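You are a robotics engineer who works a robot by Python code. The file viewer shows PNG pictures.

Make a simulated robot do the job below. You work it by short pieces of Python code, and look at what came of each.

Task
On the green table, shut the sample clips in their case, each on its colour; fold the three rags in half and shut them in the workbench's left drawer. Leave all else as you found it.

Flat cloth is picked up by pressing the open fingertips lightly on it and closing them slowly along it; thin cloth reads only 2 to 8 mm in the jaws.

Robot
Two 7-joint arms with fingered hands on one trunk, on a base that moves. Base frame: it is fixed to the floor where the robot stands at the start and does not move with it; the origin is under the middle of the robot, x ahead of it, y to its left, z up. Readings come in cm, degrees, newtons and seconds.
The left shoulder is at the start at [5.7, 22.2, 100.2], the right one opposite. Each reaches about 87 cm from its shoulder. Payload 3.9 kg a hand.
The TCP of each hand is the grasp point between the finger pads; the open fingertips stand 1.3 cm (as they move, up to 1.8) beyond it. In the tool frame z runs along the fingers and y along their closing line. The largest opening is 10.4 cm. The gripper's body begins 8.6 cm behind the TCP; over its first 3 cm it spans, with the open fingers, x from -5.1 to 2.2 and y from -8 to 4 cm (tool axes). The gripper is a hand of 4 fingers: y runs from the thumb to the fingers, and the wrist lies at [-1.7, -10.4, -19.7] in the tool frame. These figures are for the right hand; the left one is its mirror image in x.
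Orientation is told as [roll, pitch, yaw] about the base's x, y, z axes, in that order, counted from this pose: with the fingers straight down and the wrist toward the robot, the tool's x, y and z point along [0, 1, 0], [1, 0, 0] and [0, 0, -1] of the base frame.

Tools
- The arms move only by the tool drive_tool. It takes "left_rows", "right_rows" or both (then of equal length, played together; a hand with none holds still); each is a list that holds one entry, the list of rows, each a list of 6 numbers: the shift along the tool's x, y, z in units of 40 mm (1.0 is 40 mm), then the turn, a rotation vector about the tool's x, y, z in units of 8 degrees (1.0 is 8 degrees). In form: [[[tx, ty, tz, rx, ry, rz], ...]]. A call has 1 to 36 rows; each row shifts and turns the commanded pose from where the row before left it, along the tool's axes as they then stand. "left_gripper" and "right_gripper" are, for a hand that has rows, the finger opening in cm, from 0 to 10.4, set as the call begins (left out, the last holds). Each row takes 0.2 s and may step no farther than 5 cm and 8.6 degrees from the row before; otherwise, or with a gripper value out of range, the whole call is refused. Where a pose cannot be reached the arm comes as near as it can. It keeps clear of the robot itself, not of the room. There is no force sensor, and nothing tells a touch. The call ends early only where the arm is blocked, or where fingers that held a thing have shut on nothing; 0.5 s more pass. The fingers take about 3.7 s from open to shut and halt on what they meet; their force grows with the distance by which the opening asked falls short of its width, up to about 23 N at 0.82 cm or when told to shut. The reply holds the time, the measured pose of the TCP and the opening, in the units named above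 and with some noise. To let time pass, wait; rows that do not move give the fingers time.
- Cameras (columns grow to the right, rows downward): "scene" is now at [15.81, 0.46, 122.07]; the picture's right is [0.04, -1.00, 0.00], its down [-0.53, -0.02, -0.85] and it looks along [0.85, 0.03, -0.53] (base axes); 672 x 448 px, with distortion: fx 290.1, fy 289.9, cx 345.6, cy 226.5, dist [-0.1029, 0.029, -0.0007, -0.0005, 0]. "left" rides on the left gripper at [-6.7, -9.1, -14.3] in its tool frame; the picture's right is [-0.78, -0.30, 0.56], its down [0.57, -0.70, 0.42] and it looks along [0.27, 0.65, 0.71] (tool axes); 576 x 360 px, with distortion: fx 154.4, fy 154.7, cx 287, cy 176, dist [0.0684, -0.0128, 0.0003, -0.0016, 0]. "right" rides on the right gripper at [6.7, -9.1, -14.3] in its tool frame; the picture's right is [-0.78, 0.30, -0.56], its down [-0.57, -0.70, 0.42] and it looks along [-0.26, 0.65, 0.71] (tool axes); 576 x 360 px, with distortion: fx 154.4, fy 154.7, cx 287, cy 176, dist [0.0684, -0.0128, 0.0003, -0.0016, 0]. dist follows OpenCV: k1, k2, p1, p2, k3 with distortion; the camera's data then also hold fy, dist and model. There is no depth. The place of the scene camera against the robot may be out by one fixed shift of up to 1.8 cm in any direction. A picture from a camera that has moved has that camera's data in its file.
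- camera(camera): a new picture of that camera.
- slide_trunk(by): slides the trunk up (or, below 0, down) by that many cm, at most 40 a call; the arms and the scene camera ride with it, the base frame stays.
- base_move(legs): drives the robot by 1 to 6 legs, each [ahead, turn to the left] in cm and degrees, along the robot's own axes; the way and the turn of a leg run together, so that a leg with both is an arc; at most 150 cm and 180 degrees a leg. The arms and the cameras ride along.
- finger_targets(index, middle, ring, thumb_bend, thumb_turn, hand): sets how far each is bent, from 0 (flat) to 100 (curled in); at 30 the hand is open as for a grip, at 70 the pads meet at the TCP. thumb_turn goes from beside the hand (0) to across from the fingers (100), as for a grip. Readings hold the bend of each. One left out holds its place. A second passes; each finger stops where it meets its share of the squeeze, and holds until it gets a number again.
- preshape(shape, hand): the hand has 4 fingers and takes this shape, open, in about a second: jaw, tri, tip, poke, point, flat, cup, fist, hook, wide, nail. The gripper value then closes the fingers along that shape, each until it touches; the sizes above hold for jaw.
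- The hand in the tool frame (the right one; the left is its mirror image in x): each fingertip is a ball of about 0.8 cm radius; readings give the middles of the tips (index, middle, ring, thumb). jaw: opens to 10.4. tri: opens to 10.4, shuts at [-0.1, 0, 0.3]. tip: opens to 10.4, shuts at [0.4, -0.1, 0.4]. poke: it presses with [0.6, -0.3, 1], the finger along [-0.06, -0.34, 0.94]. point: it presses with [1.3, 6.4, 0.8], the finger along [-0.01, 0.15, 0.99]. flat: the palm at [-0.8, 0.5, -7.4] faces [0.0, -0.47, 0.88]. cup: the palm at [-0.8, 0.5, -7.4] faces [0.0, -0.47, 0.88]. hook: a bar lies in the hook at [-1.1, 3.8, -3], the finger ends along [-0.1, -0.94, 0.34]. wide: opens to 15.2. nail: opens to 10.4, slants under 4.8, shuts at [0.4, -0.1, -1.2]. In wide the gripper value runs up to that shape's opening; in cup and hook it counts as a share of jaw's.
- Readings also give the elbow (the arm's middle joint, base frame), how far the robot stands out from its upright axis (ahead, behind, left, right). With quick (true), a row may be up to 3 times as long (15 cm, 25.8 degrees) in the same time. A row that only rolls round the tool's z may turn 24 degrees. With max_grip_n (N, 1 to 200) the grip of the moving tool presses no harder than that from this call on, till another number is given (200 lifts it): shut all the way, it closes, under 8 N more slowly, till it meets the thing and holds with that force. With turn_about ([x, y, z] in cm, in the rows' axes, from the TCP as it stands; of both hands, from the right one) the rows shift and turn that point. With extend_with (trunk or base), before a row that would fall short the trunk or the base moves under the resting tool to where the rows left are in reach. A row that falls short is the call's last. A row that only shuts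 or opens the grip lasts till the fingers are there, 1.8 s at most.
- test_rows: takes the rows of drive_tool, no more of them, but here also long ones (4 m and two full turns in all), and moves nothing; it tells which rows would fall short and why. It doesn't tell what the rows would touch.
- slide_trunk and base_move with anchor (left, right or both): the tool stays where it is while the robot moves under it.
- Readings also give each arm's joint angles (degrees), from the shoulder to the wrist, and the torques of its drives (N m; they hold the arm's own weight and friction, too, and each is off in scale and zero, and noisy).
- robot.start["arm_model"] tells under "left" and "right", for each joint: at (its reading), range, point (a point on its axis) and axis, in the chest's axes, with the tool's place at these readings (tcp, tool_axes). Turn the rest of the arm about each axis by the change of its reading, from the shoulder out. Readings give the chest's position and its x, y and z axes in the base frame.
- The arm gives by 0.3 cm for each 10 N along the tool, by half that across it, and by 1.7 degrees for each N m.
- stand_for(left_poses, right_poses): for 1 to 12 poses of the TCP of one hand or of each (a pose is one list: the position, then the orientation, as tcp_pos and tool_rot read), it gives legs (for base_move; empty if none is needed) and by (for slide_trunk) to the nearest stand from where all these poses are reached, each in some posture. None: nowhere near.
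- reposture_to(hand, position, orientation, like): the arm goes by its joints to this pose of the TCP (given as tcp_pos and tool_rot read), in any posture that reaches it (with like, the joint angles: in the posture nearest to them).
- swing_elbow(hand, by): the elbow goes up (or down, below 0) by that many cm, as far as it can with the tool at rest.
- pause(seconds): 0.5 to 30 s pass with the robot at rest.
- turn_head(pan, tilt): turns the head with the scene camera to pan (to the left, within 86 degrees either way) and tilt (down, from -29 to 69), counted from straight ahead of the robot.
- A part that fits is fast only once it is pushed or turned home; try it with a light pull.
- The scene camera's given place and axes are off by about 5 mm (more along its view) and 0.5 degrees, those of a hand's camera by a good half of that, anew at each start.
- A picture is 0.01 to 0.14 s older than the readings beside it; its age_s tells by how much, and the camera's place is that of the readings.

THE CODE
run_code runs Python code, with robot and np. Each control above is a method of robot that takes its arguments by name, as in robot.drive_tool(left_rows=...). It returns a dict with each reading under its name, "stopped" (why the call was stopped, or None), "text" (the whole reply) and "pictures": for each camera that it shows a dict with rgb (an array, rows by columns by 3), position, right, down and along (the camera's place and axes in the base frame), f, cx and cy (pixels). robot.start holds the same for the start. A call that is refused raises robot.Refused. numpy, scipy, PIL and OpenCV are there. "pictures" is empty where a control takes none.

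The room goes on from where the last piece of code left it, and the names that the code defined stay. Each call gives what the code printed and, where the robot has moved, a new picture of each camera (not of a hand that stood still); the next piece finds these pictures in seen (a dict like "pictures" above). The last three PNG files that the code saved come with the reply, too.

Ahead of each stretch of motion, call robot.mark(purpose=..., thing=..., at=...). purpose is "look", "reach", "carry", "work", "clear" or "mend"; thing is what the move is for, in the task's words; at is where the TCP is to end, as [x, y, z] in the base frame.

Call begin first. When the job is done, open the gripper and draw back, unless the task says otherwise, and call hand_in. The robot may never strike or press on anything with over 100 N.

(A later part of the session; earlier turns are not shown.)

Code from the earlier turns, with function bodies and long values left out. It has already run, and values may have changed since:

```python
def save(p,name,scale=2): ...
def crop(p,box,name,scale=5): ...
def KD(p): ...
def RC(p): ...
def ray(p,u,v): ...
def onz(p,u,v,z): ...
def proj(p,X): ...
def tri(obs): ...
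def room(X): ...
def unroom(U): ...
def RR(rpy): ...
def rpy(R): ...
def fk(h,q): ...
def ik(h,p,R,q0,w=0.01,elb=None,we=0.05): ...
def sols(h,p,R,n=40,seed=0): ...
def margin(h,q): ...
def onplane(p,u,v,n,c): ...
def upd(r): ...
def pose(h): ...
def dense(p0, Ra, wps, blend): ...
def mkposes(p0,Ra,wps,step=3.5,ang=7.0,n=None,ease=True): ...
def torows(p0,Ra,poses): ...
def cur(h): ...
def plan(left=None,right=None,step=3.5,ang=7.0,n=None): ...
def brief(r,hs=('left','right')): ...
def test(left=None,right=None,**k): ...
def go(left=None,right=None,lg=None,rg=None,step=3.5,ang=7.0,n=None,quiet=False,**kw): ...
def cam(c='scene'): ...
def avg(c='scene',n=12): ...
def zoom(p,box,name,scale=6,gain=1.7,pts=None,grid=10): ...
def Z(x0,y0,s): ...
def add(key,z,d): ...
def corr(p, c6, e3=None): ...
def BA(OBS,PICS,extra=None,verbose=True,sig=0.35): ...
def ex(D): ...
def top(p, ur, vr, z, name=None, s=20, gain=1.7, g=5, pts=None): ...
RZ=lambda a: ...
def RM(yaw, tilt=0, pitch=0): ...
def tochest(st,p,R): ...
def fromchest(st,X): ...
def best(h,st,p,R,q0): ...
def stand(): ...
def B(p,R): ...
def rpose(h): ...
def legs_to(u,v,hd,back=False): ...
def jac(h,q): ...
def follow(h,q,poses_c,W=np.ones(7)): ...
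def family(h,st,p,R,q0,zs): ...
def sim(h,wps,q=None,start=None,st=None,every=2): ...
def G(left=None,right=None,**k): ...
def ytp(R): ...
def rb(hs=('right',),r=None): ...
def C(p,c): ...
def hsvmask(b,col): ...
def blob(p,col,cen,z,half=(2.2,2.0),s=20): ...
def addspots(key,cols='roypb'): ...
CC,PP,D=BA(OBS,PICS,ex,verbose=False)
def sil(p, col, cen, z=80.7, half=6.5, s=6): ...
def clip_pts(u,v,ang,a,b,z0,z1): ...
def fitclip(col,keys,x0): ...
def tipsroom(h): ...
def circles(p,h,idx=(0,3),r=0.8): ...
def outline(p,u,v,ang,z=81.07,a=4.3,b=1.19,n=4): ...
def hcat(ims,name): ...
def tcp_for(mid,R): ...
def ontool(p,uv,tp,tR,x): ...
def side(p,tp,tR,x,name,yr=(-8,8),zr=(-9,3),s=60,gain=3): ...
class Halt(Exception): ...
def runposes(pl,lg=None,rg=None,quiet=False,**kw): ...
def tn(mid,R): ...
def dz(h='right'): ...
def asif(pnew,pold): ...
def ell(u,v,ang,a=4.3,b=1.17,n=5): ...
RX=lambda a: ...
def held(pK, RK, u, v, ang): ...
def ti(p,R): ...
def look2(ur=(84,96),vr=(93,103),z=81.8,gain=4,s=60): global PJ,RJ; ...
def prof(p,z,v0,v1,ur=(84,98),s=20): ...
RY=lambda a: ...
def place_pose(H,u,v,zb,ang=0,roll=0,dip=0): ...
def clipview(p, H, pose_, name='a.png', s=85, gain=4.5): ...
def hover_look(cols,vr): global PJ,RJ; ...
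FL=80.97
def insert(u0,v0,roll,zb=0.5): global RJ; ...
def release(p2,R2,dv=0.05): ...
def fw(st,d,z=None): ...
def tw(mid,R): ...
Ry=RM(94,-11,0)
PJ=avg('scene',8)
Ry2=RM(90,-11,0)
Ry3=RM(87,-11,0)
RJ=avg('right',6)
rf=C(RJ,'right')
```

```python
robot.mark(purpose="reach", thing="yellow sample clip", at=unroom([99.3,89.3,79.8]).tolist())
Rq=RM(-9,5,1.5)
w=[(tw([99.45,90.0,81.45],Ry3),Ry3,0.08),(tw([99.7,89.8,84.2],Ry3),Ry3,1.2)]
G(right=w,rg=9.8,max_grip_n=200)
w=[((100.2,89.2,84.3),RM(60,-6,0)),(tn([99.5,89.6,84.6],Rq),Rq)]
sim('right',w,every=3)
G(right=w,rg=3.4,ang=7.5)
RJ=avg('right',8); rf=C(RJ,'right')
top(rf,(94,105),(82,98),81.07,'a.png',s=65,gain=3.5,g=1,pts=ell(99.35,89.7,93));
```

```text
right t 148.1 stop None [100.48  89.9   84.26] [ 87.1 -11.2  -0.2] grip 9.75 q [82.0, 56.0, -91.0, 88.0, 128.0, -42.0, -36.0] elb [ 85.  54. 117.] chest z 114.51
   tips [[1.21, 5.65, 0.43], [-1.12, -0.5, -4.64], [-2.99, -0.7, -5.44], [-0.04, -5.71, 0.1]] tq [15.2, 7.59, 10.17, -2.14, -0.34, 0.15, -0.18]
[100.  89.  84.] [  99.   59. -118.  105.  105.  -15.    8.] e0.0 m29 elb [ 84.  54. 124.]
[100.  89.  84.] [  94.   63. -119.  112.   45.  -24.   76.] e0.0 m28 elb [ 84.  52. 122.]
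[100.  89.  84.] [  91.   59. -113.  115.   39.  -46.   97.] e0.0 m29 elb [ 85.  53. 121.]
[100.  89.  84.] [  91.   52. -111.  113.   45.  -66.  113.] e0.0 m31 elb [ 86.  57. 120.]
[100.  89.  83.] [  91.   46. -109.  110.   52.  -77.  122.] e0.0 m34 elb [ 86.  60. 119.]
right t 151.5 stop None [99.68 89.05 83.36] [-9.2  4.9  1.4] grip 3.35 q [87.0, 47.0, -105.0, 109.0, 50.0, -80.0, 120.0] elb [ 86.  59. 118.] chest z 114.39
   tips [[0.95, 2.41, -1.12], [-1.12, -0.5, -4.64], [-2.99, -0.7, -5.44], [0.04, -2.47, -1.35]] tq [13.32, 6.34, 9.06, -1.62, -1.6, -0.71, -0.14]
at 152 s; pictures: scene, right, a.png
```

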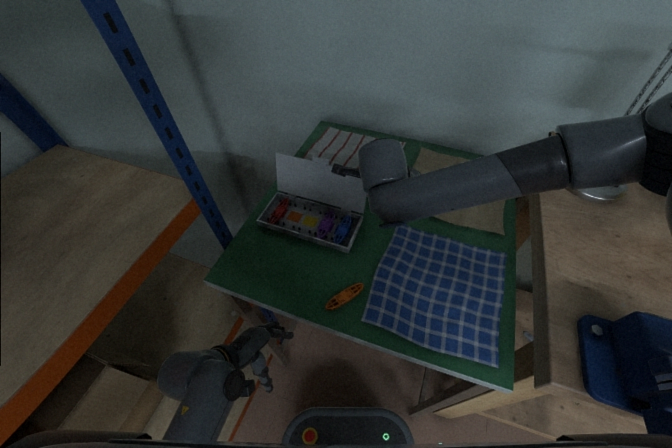

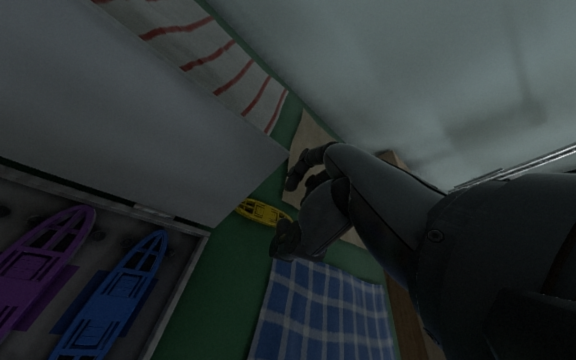

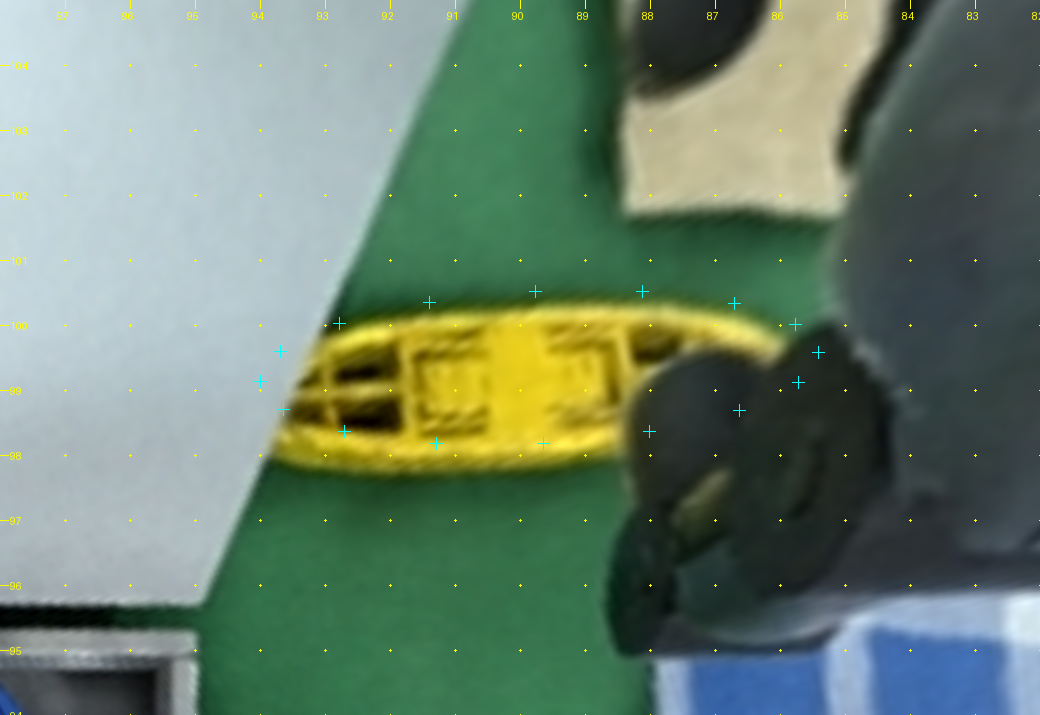

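```python
RCase=rf
Rq=RM(-8,5,2)
G(right=[(tn([99.25,90.0,82.0],Rq),Rq,0.9),(tn([99.25,90.0,80.95],Rq),Rq,0.35)])
print('dev',dz(),tipsroom('right')[[0,3]])
hcat([top(RCase,(86,97),(94,105),81.82,'a.png',s=70,gain=4.5,g=1)],'a.png')
```

```text
right t 153.2 stop None [99.39 89.47 79.91] [-8.1  5.2  1.8] grip 3.35 q [84.0, 44.0, -106.0, 106.0, 46.0, -78.0, 121.0] elb [ 86.  60. 115.] chest z 114.39
   tips [[0.84, 2.35, -1.19], [-1.12, -0.5, -4.64], [-2.99, -0.7, -5.44], [-0.01, -2.49, -1.18]] tq [11.83, 5.89, 8.16, -1.46, -1.11, -0.33, -0.16]
dev [0.08 0.   0.17] [[101.81  90.09  81.09]
 [ 96.9   89.92  81.01]]
at 153 s; pictures: scene, right, a.png
```

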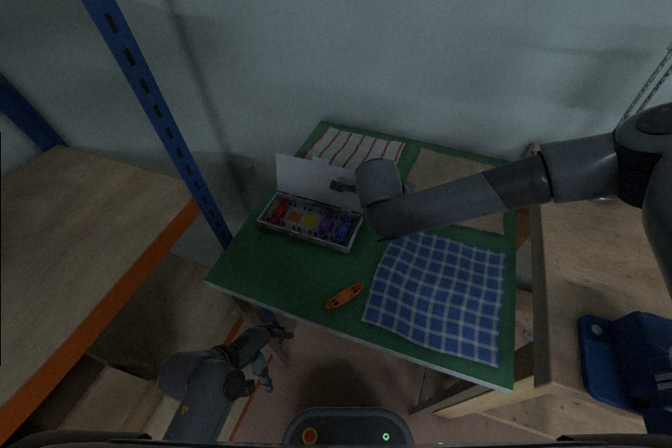

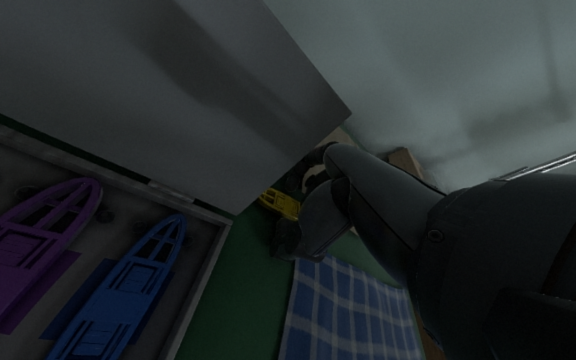

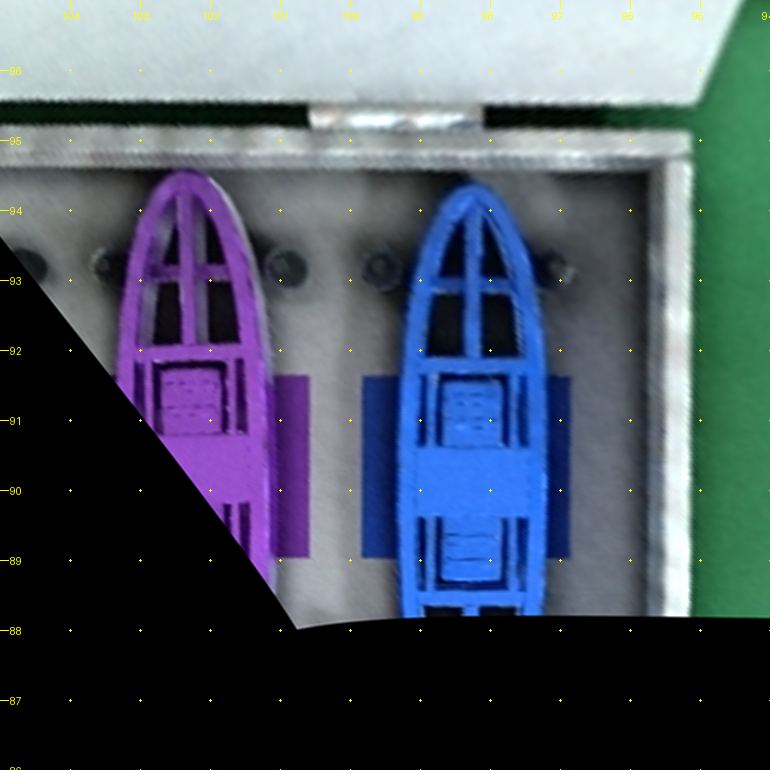

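```python
RCase2=C(avg('right',6),'right')
G(right=[(tn([99.22,90.02,81.0],Rq),Rq,0.35)],rg=0,max_grip_n=5,n=4)
RK0=avg('right',8); pK,RK=rpose('right'); rk=C(RK0,'right')
robot.mark(purpose="carry", thing="yellow sample clip", at=unroom([91,106,81.2]).tolist())
G(right=[(tn([99.22,89.6,83.4],Rq),Rq,0.8)])
RJ=avg('right',8)
hcat([top(p,(96,102),(86,95.5),81.07,'a.png',s=70,gain=4.5,g=1,pts=ell(99.12,90.07,94.5)) for p in (rk,C(asif(RJ,RK0),'right'))],'a.png')
hcat([top(p,(88,96),(96,105),81.82,'b.png',s=70,gain=4.5,g=1) for p in (RCase,RCase2)],'b.png')
```

```text
right t 155.0 stop None [99.38 89.52 79.87] [-8.1  5.2  1.8] grip 1.84 q [84.0, 44.0, -106.0, 106.0, 46.0, -78.0, 121.0] elb [ 86.  60. 115.] chest z 114.38
   tips [[0.88, 1.52, -1.16], [-1.11, -0.36, -5.3], [-2.97, -0.63, -6.11], [0.01, -1.96, -1.34]] tq [12.46, 6.4, 7.73, -1.35, -0.93, -0.6, -0.23]
right t 156.2 stop None [99.46 89.01 82.15] [-8.1  5.2  1.9] grip 1.78 q [86.0, 46.0, -106.0, 109.0, 48.0, -79.0, 120.0] elb [ 86.  59. 117.] chest z 114.55
   tips [[0.91, 1.45, -1.24], [-1.15, -0.33, -5.56], [-2.98, -0.55, -6.27], [0.01, -1.93, -1.33]] tq [13.26, 7.37, 9.0, -1.16, -1.58, -0.64, -0.13]
at 156 s; pictures: scene, right, a.png, b.png
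```

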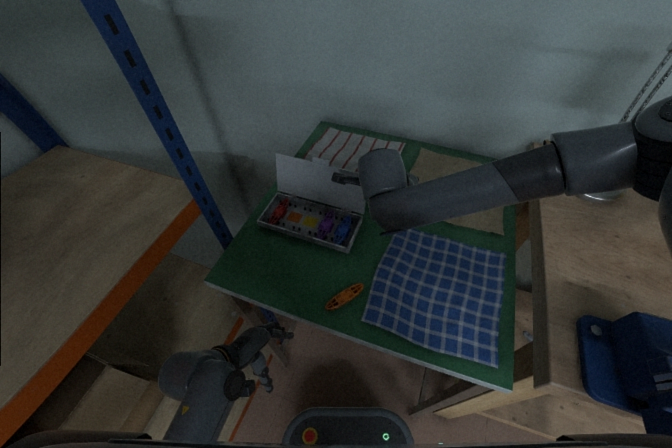

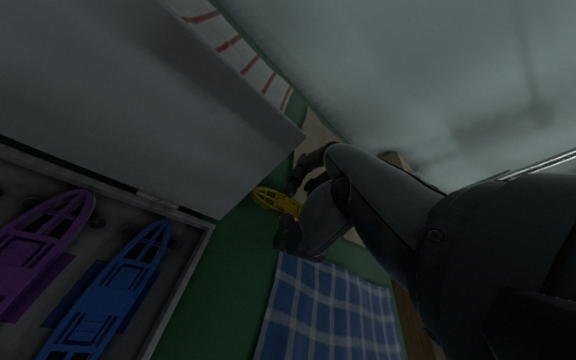

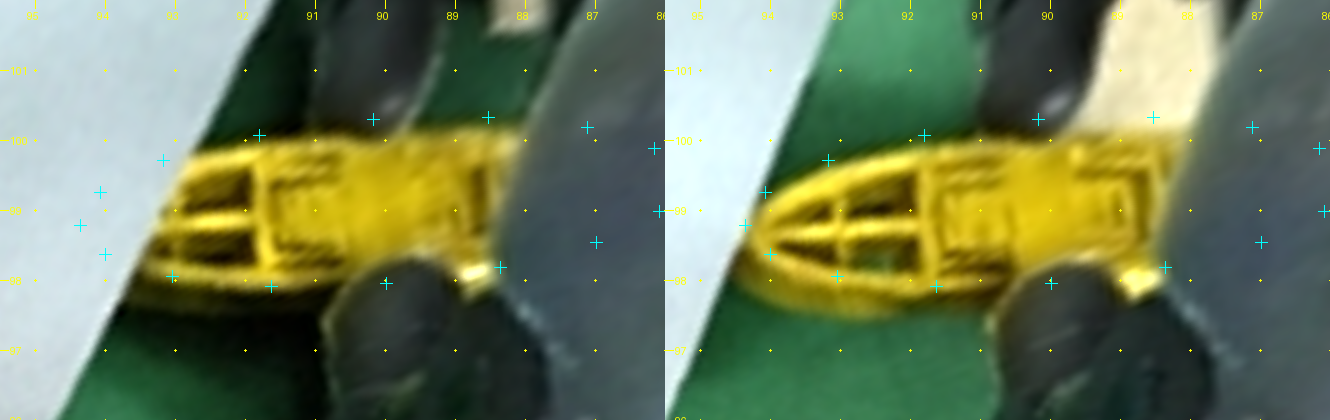

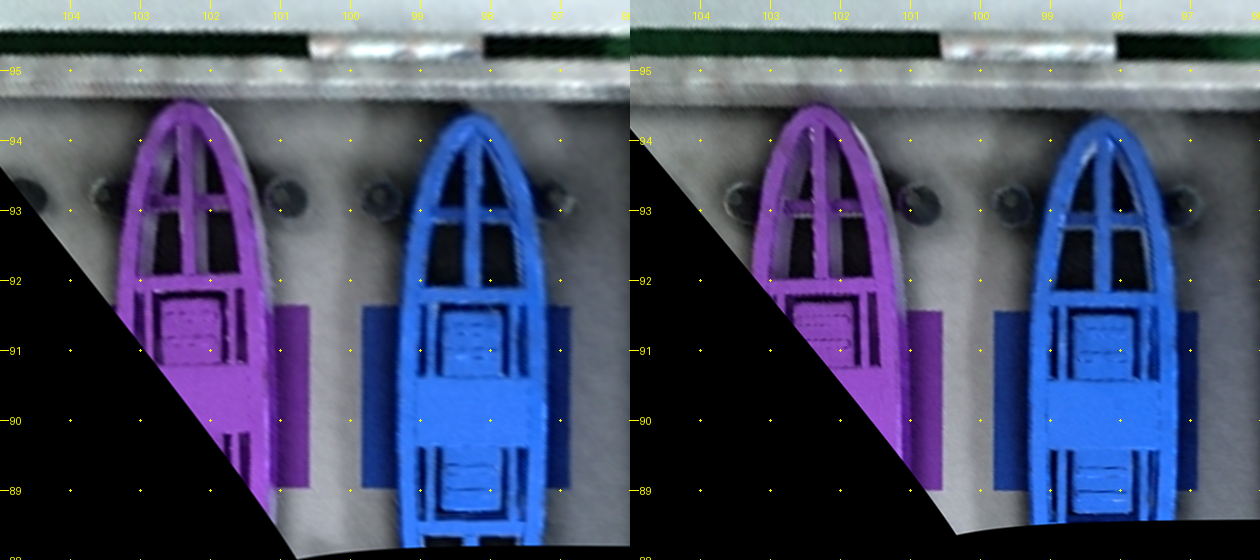

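```python
H=held(pK,RK,99.0,90.1,-84)
ph,Rh=place_pose(H,90.25,105.8,FL+2.3,0,-6,6); print(ph,ytp(Rh))
w=[((97.5,87,84),RM(2,6,1),2),((92.5,87,84.3),RM(36,8,0),3),((89.5,93,84.3),RM(68,11,-2),3),((90,102,84.2),Rh,3.2),(ph+[0,0,0.6],Rh,2),(ph,Rh,0.6)]
G(right=w,ang=7.5)
hover_look('',(100,115)); rf=C(RJ,'right'); print(blob(rf,'o',room(D['so'])+[-.2,.1,0],80.97,half=(1.9,2.0))[0])
```

```text
[ 90.9  106.07  82.96] [76.3  12.46 -2.62]
right t 160.4 stop None [ 91.12 106.01  82.95] [76.  12.3 -2.9] grip 1.78 q [98.0, 33.0, -114.0, 101.0, 48.0, -32.0, 60.0] elb [ 85.  67. 121.] chest z 114.57
   tips [[0.91, 1.45, -1.24], [-1.15, -0.33, -5.56], [-2.98, -0.55, -6.27], [0.01, -1.93, -1.33]] tq [13.93, 7.43, 9.33, -2.62, -1.1, -0.09, -0.1]
dev [ 0.21 -0.07 -0.01]
[ 89.98 110.02  80.97]
at 160 s; pictures: scene, right, a.png
```

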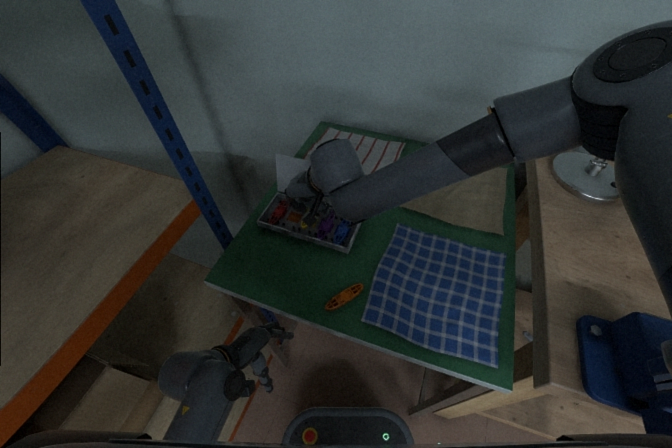

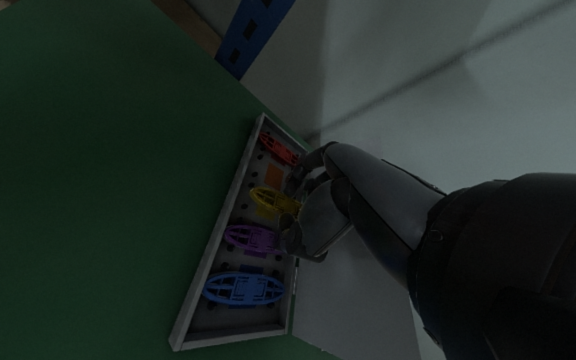

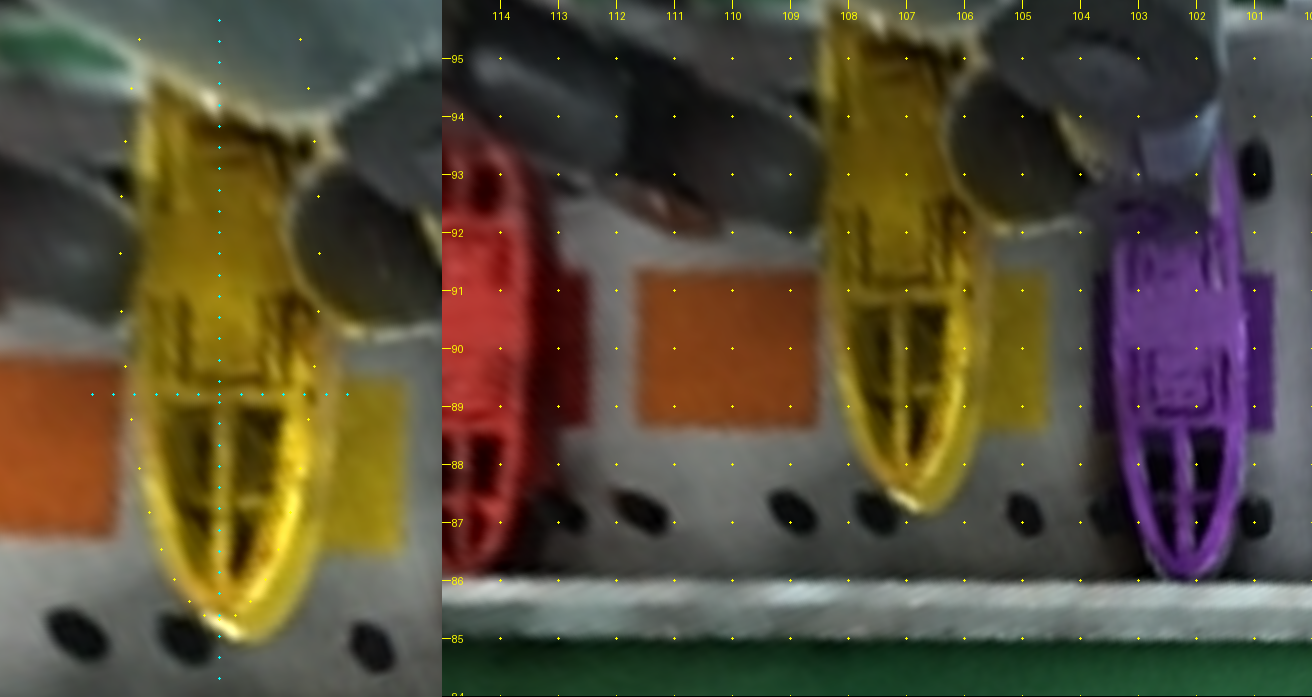

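```python
p2,R2=insert(89.9,106.1,-6,zb=0.4)
```

```text
right t 162.2 stop None [ 90.41 106.34  81.1 ] [76.5  9.7 -3.1] grip 1.73 q [96.0, 31.0, -114.0, 99.0, 48.0, -30.0, 59.0] elb [ 85.  68. 120.] chest z 114.56
   tips [[0.89, 1.47, -1.08], [-1.15, -0.33, -5.56], [-3.01, -0.5, -6.28], [0.0, -1.78, -1.4]] tq [14.77, 7.32, 9.44, -2.62, -0.89, -0.05, -0.13]
dev [ 0.15 -0.03 -0.02]
clip bottom centre [ 89.78 106.07  81.45]
at 162 s; pictures: scene, right, a.png
```

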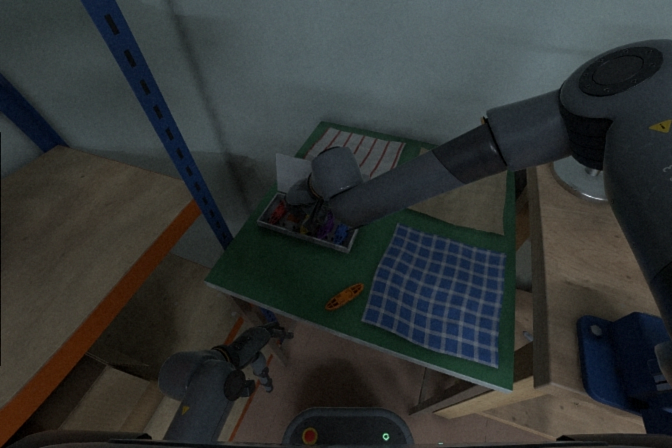

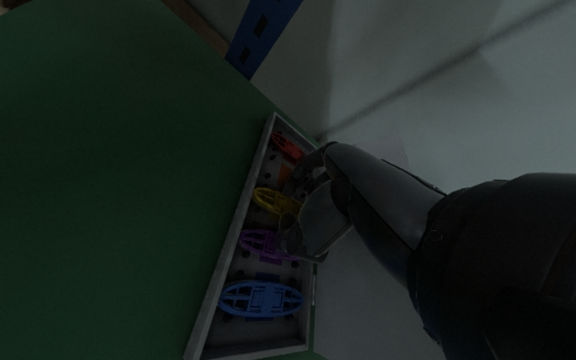

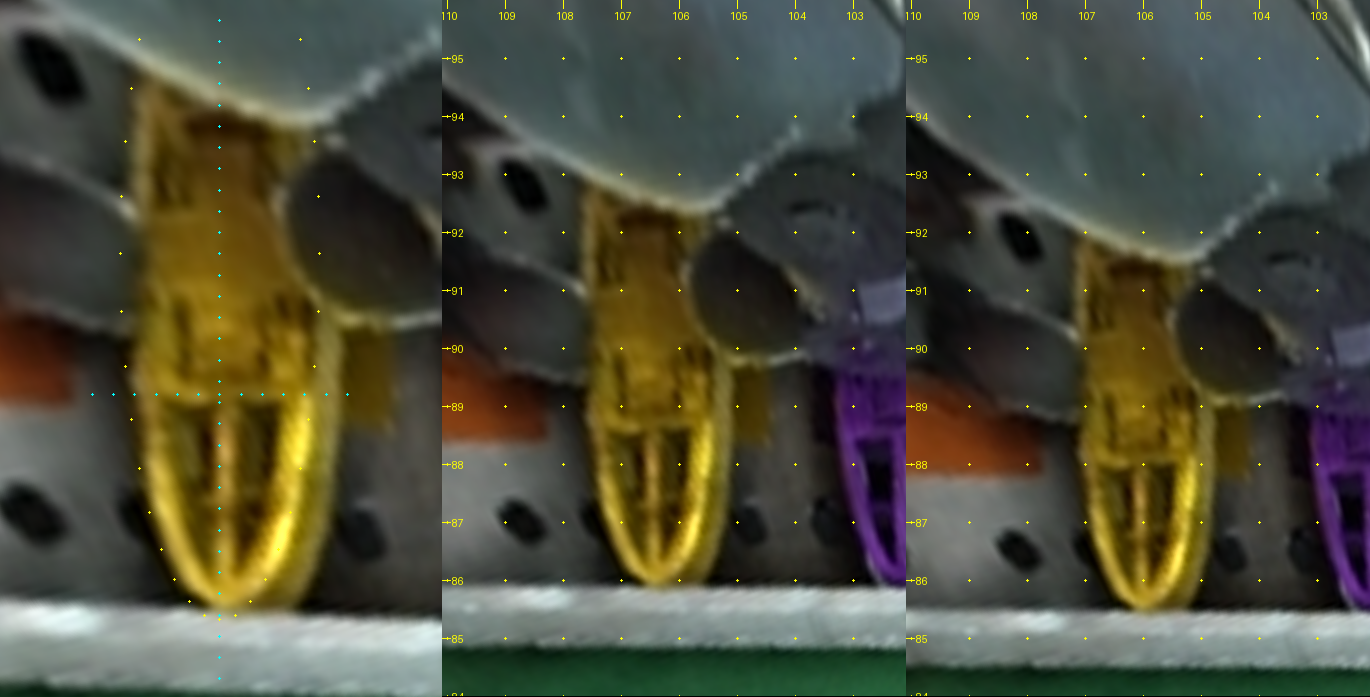

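```python
robot.mark(purpose="clear", thing="yellow sample clip", at=(unroom(p2+[0,0,3.5])).tolist())
release(p2,R2,0.05)
look2(ur=(83,98),vr=(100,112),s=55,z=81.8)
Ro=RM(44,5,2)
sim('right',[((86,102,85),RM(66,8,0)),(tn([76.2,92.6,84.5],Ro),Ro),(tn([75.9,92.4,81],Ro),Ro)],every=2);
print(blob(C(PJ,'scene'),'o',(75.9,92.4),80.8,half=(5.5,5)))
```

```text
right t 165.1 stop None [ 90.46 106.36  84.68] [76.6  9.3 -3.4] grip 3.32 q [102.0, 33.0, -114.0, 102.0, 56.0, -30.0, 56.0] elb [ 85.  67. 123.] chest z 114.46
   tips [[0.93, 2.41, -1.06], [-1.08, -0.34, -4.54], [-3.01, -0.68, -5.31], [-0.03, -2.45, -1.23]] tq [14.18, 7.53, 8.74, -3.32, -0.91, 0.08, -0.18]
[ 87. 103.  85.] [  98.   40. -112.  113.   41.  -38.   72.] e0.0 m31 elb [ 86.  64. 122.]
[ 84. 100.  85.] [  94.   45. -111.  123.   32.  -49.   84.] e0.0 m21 elb [ 86.  61. 120.]
[80. 96. 84.] [  89.   47. -112.  133.   24.  -61.   96.] e0.0 m11 elb [ 86.  59. 119.]
[77. 92. 83.] [  85.   48. -114.  141.   18.  -73.  107.] e0.0 m3 elb [ 86.  58. 117.]
[76. 92. 80.] [  81.   45. -117.  137.   12.  -73.  109.] e0.0 m7 elb [ 86.  58. 114.]
(array([75.81, 92.2 , 80.8 ]), np.float64(-34.047174039244055), array([8.85, 2.56]))
at 165 s; pictures: scene, right, a.png
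```

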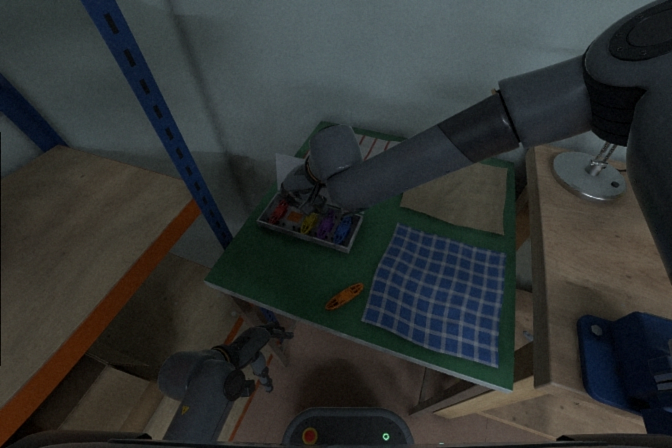

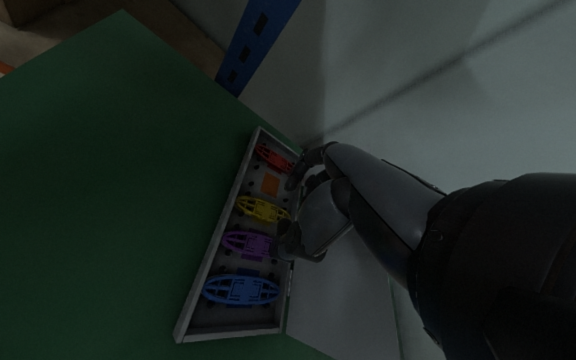

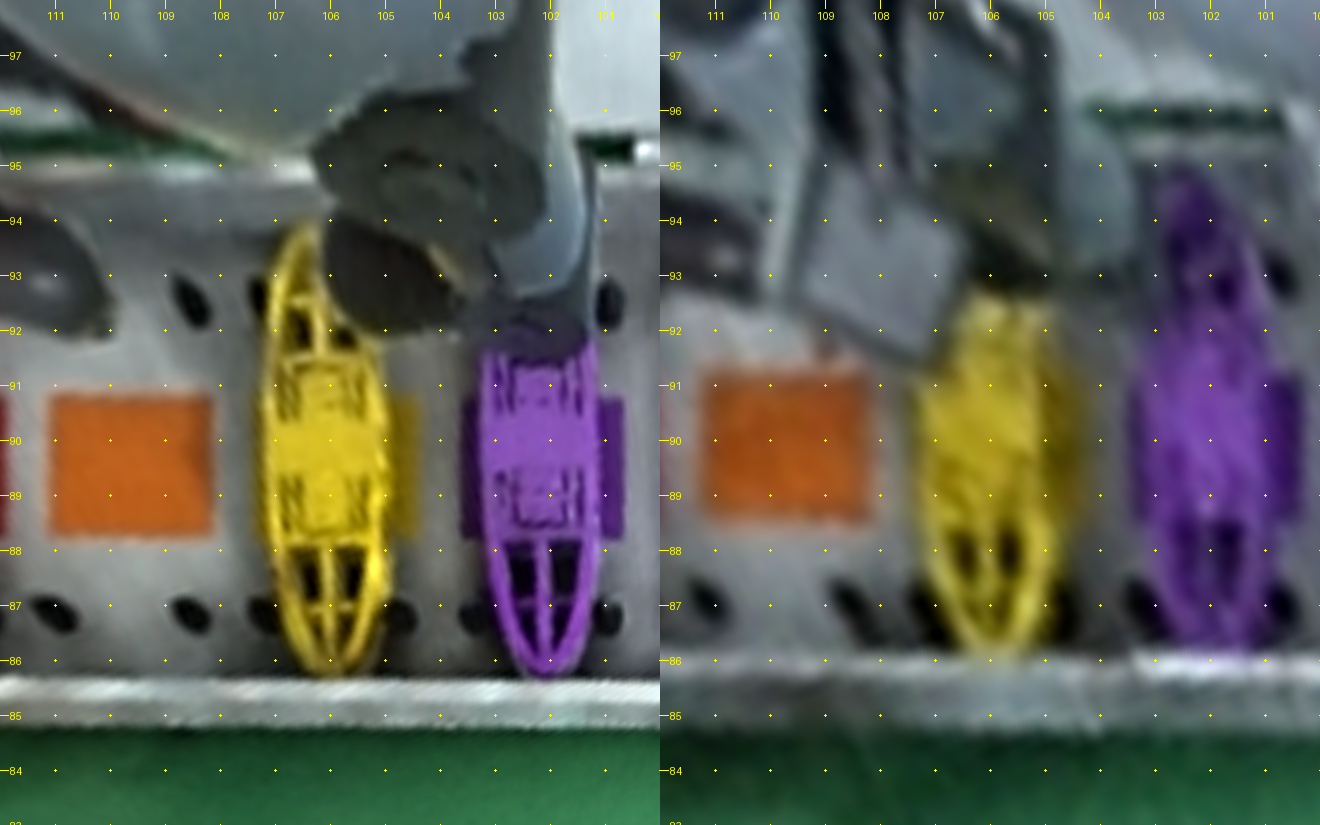

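```python
robot.mark(purpose="reach", thing="orange sample clip", at=unroom([76.3,92.1,79.8]).tolist())
G(right=[((86,102,85),RM(66,8,0)),(tn([76.1,92.5,84.0],Ro),Ro)],step=3.2,rg=3.4)
RJ=avg('right',8); rf=C(RJ,'right')
top(rf,(70,82),(86,98),81.07,'a.png',s=70,gain=3.5,g=1,pts=ell(75.85,92.3,-34.5));
```

```text
right t 167.0 stop None [76.75 92.15 82.85] [44.1  4.8  2.2] grip 3.32 q [84.0, 49.0, -114.0, 141.0, 16.0, -73.0, 106.0] elb [ 86.  57. 116.] chest z 114.47
   tips [[0.93, 2.41, -1.06], [-1.08, -0.34, -4.54], [-3.01, -0.68, -5.31], [-0.03, -2.45, -1.23]] tq [10.05, 4.19, 7.78, 1.65, -1.48, -0.49, -0.16]
at 167 s; pictures: scene, right, a.png
```

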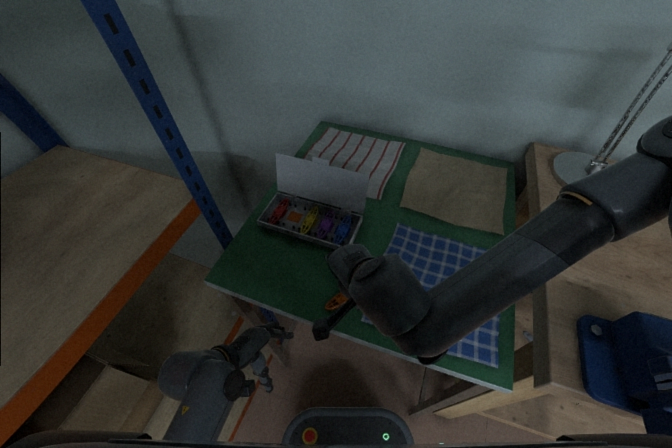

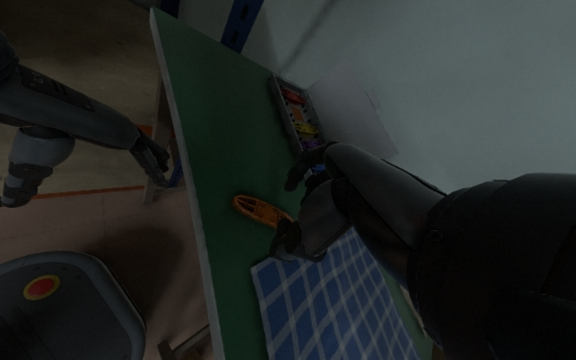

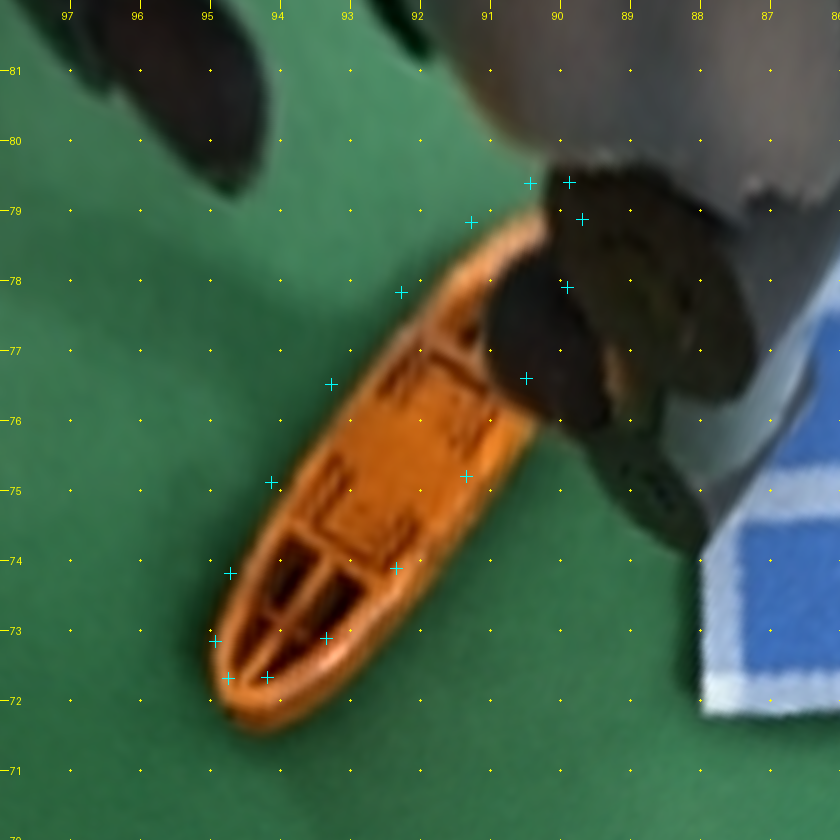

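```python
Ro=RM(43,5,2)
G(right=[(tn([75.5,92.42,82.0],Ro),Ro,0.8),(tn([75.5,92.42,80.95],Ro),Ro,0.35)])
print('dev',dz(),tipsroom('right')[[0,3]])
```

```text
right t 168.7 stop None [76.15 92.15 79.95] [43.1  4.7  2.4] grip 3.43 q [80.0, 45.0, -116.0, 137.0, 12.0, -74.0, 109.0] elb [ 86.  58. 114.] chest z 114.48
   tips [[0.96, 2.42, -1.21], [-1.08, -0.34, -4.54], [-3.01, -0.68, -5.31], [-0.05, -2.55, -1.37]] tq [8.09, 4.67, 5.76, 1.87, -0.79, 0.0, -0.2]
dev [0.2  0.02 0.21] [[77.15 94.55 81.18]
 [74.21 90.41 81.21]]
at 169 s; pictures: scene, right
```

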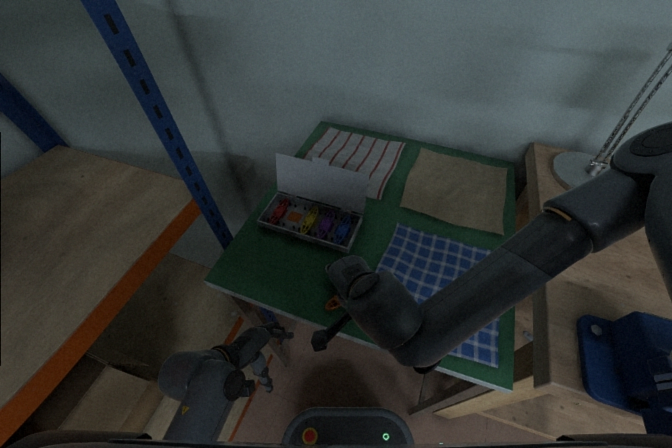

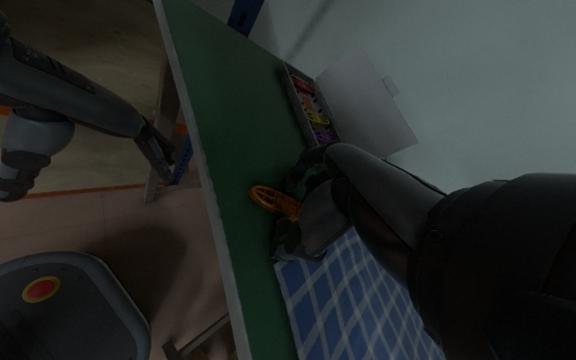

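```python
G(right=[(tn([75.45,92.42,81.02],Ro),Ro,0.35)],rg=0,max_grip_n=5,n=4)
RK0=avg('right',8); pK,RK=rpose('right'); rk=C(RK0,'right')
robot.mark(purpose="carry", thing="orange sample clip", at=unroom([91,110,81.2]).tolist())
G(right=[(tn([75.6,92.6,83.4],Ro),Ro,0.8)])
RJ=avg('right',8)
H=held(pK,RK,75.47,92.3,-35.3)
hcat([clipview(rk,H,(pK,RK),gain=5),clipview(C(RJ,'right'),H,rpose('right'),gain=5)],'a.png')
```

```text
right t 170.6 stop None [76.06 92.14 79.95] [43.2  4.7  2.2] grip 1.78 q [80.0, 45.0, -116.0, 137.0, 12.0, -74.0, 109.0] elb [ 86.  58. 114.] chest z 114.47
   tips [[0.79, 1.47, -1.24], [-1.09, -0.26, -5.28], [-3.0, -0.68, -6.04], [0.06, -1.92, -1.4]] tq [9.05, 4.05, 6.46, 1.59, -1.01, -0.5, -0.19]
right t 171.7 stop None [76.21 92.27 82.22] [43.2  4.7  2.2] grip 1.73 q [84.0, 47.0, -115.0, 140.0, 16.0, -74.0, 108.0] elb [ 86.  58. 116.] chest z 114.35
   tips [[0.79, 1.47, -1.24], [-1.07, -0.21, -5.49], [-3.01, -0.61, -6.28], [0.05, -1.89, -1.38]] tq [9.86, 4.89, 7.59, 1.37, -1.42, -0.44, -0.19]
at 172 s; pictures: scene, right, a.png
```

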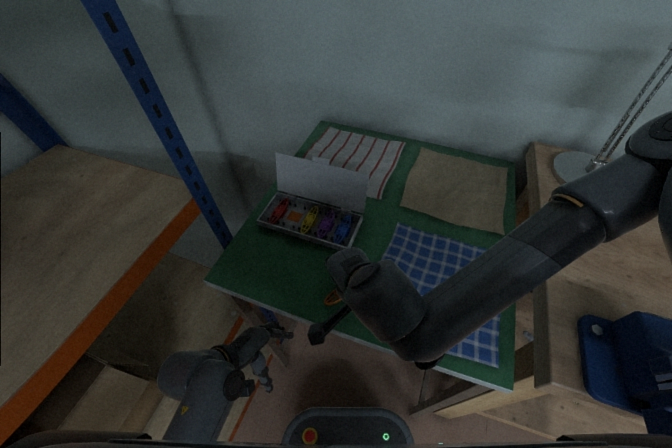

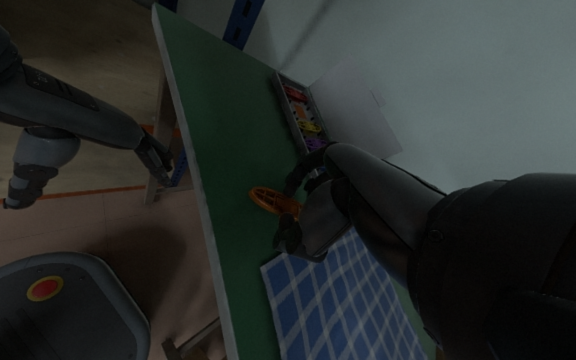

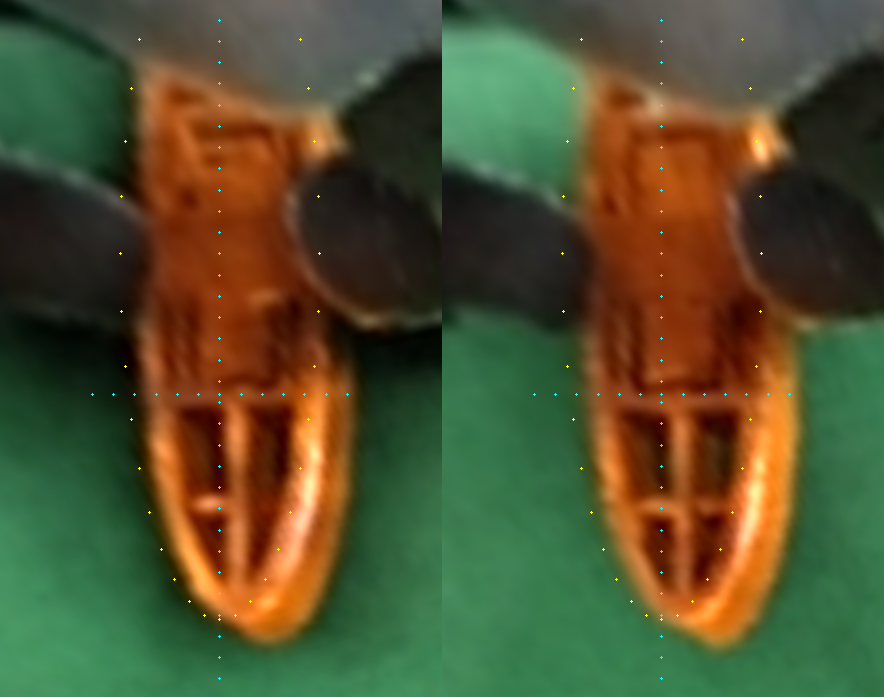

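```python
def adj(H,dx,dy,da): return H[0]+H[1]@np.array([dx,dy,0]),H[1]@RZ(da)
H=adj(H,-0.06,-0.19,1.3)
ph,Rh=place_pose(H,90.05,110.0,FL+2.3,0,-2,6); print(ph,ytp(Rh))
G(right=[((81,98,84.0),RM(58,8,2),2.8),((88.5,108,84.2),Rh,3),(ph+[0,0,0.6],Rh,2),(ph,Rh,0.6)])
hover_look('',(103,118))
```

```text
[ 90.71 110.37  83.06] [77.2  10.99  1.58]
right t 174.3 stop None [ 90.95 110.33  83.06] [76.9 10.7  1.6] grip 1.73 q [98.0, 28.0, -114.0, 94.0, 44.0, -27.0, 64.0] elb [ 85.  70. 120.] chest z 114.49
   tips [[0.79, 1.47, -1.24], [-1.07, -0.21, -5.49], [-3.01, -0.61, -6.28], [0.05, -1.89, -1.38]] tq [14.39, 8.85, 9.21, -2.93, -0.99, -0.1, -0.14]
dev [ 0.24 -0.05  0.  ]
at 174 s; pictures: scene, right, a.png
```

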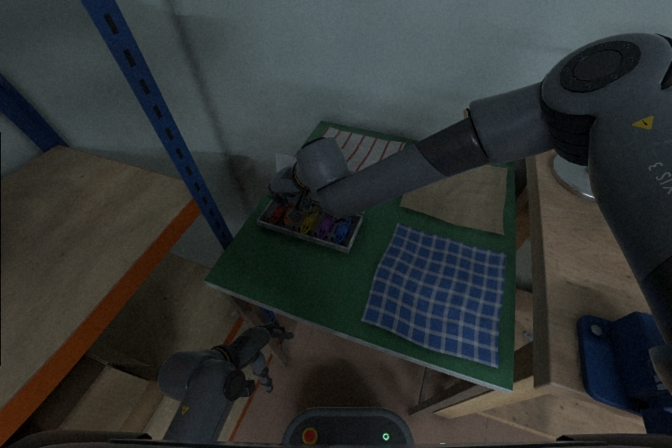

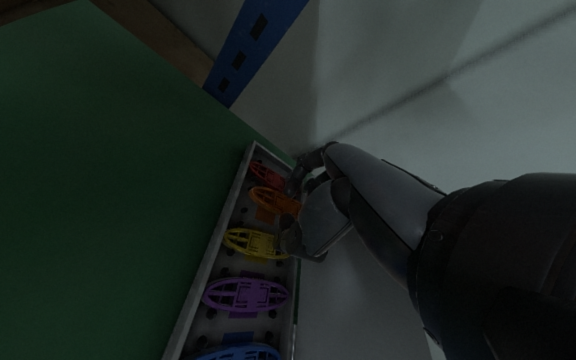

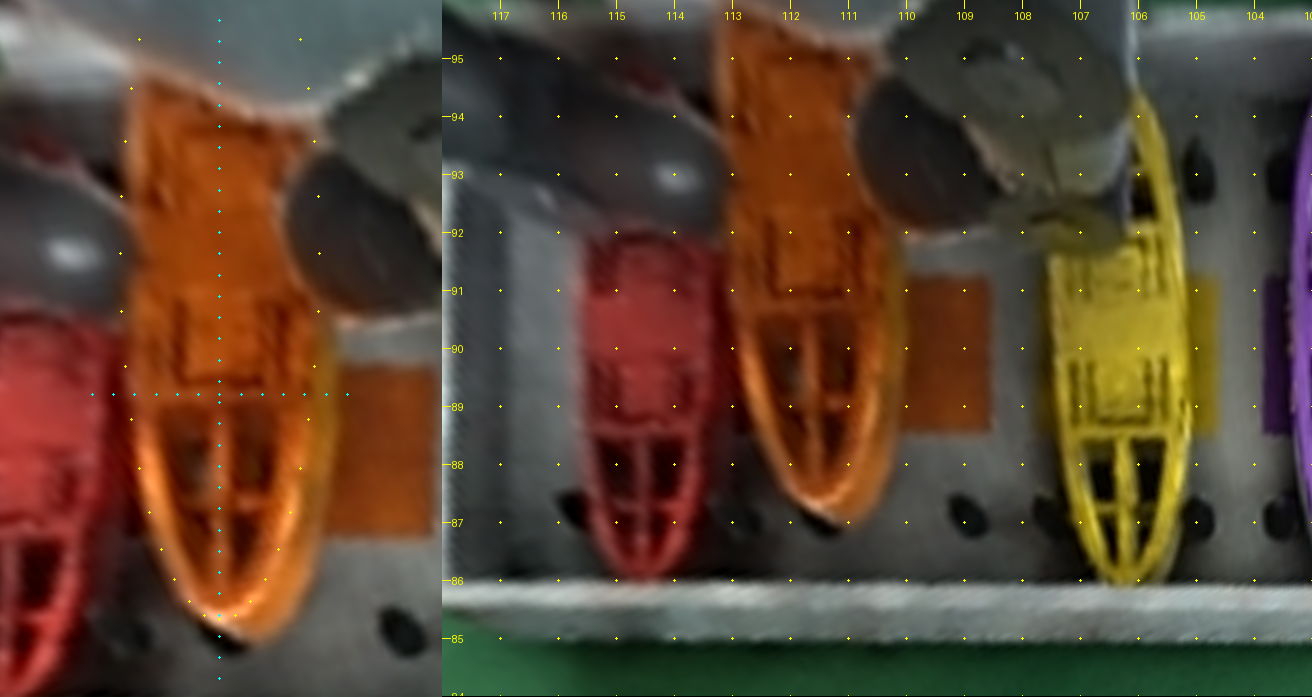

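```python
p2,R2=insert(89.8,110.18,-2,zb=0.5)
```

```text
right t 176.1 stop None [ 90.42 110.51  81.25] [77.3  7.9  1.1] grip 1.73 q [96.0, 26.0, -114.0, 92.0, 46.0, -24.0, 62.0] elb [ 85.  70. 119.] chest z 114.5
   tips [[0.79, 1.47, -1.24], [-1.07, -0.21, -5.49], [-3.01, -0.61, -6.28], [0.05, -1.89, -1.38]] tq [14.69, 6.86, 9.21, -2.36, -0.76, 0.28, -0.16]
dev [ 0.24 -0.05 -0.07]
clip bottom centre [ 89.77 110.13  81.5 ]
at 176 s; pictures: scene, right, a.png
```

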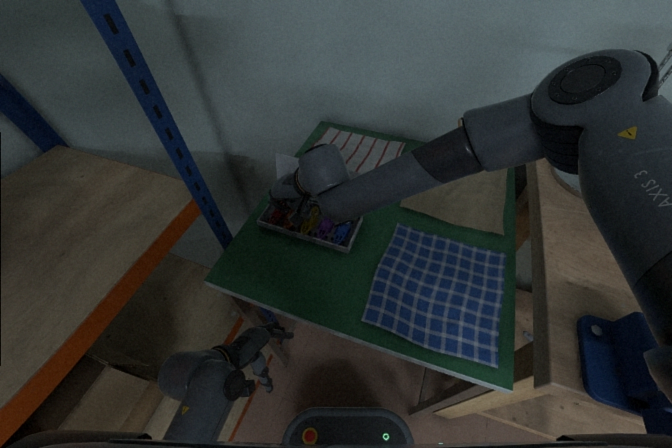

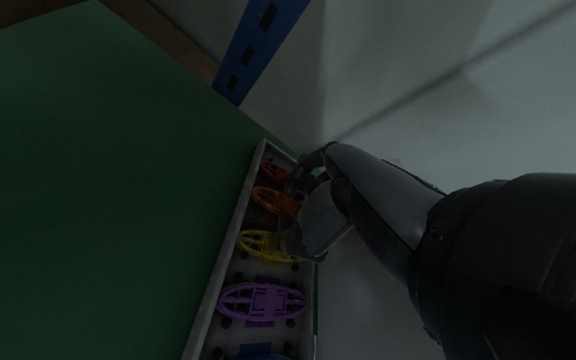

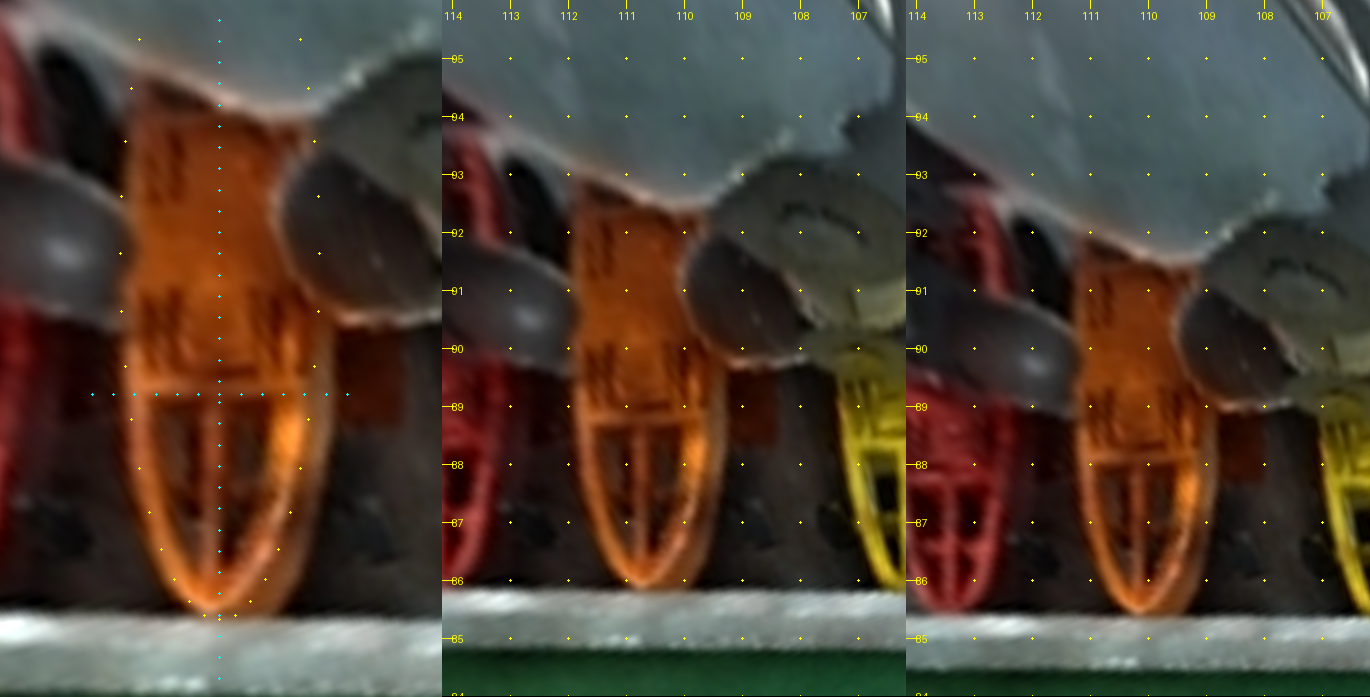

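```python
robot.mark(purpose="clear", thing="orange sample clip", at=(unroom(p2+[0,0,3.5])).tolist())
release(p2,R2,0.0)
look2(ur=(83,98),vr=(103,117),s=48,z=81.8)
```

```text
right t 179.0 stop None [ 90.33 110.57  84.88] [77.3  7.9  1.1] grip 3.27 q [102.0, 28.0, -115.0, 95.0, 52.0, -24.0, 61.0] elb [ 84.  70. 122.] chest z 114.4
   tips [[0.87, 2.42, -1.08], [-1.12, -0.38, -4.66], [-3.04, -0.65, -5.38], [-0.04, -2.44, -1.31]] tq [13.9, 8.08, 9.05, -3.55, -0.75, 0.05, -0.22]
at 179 s; pictures: scene, right, a.png
```

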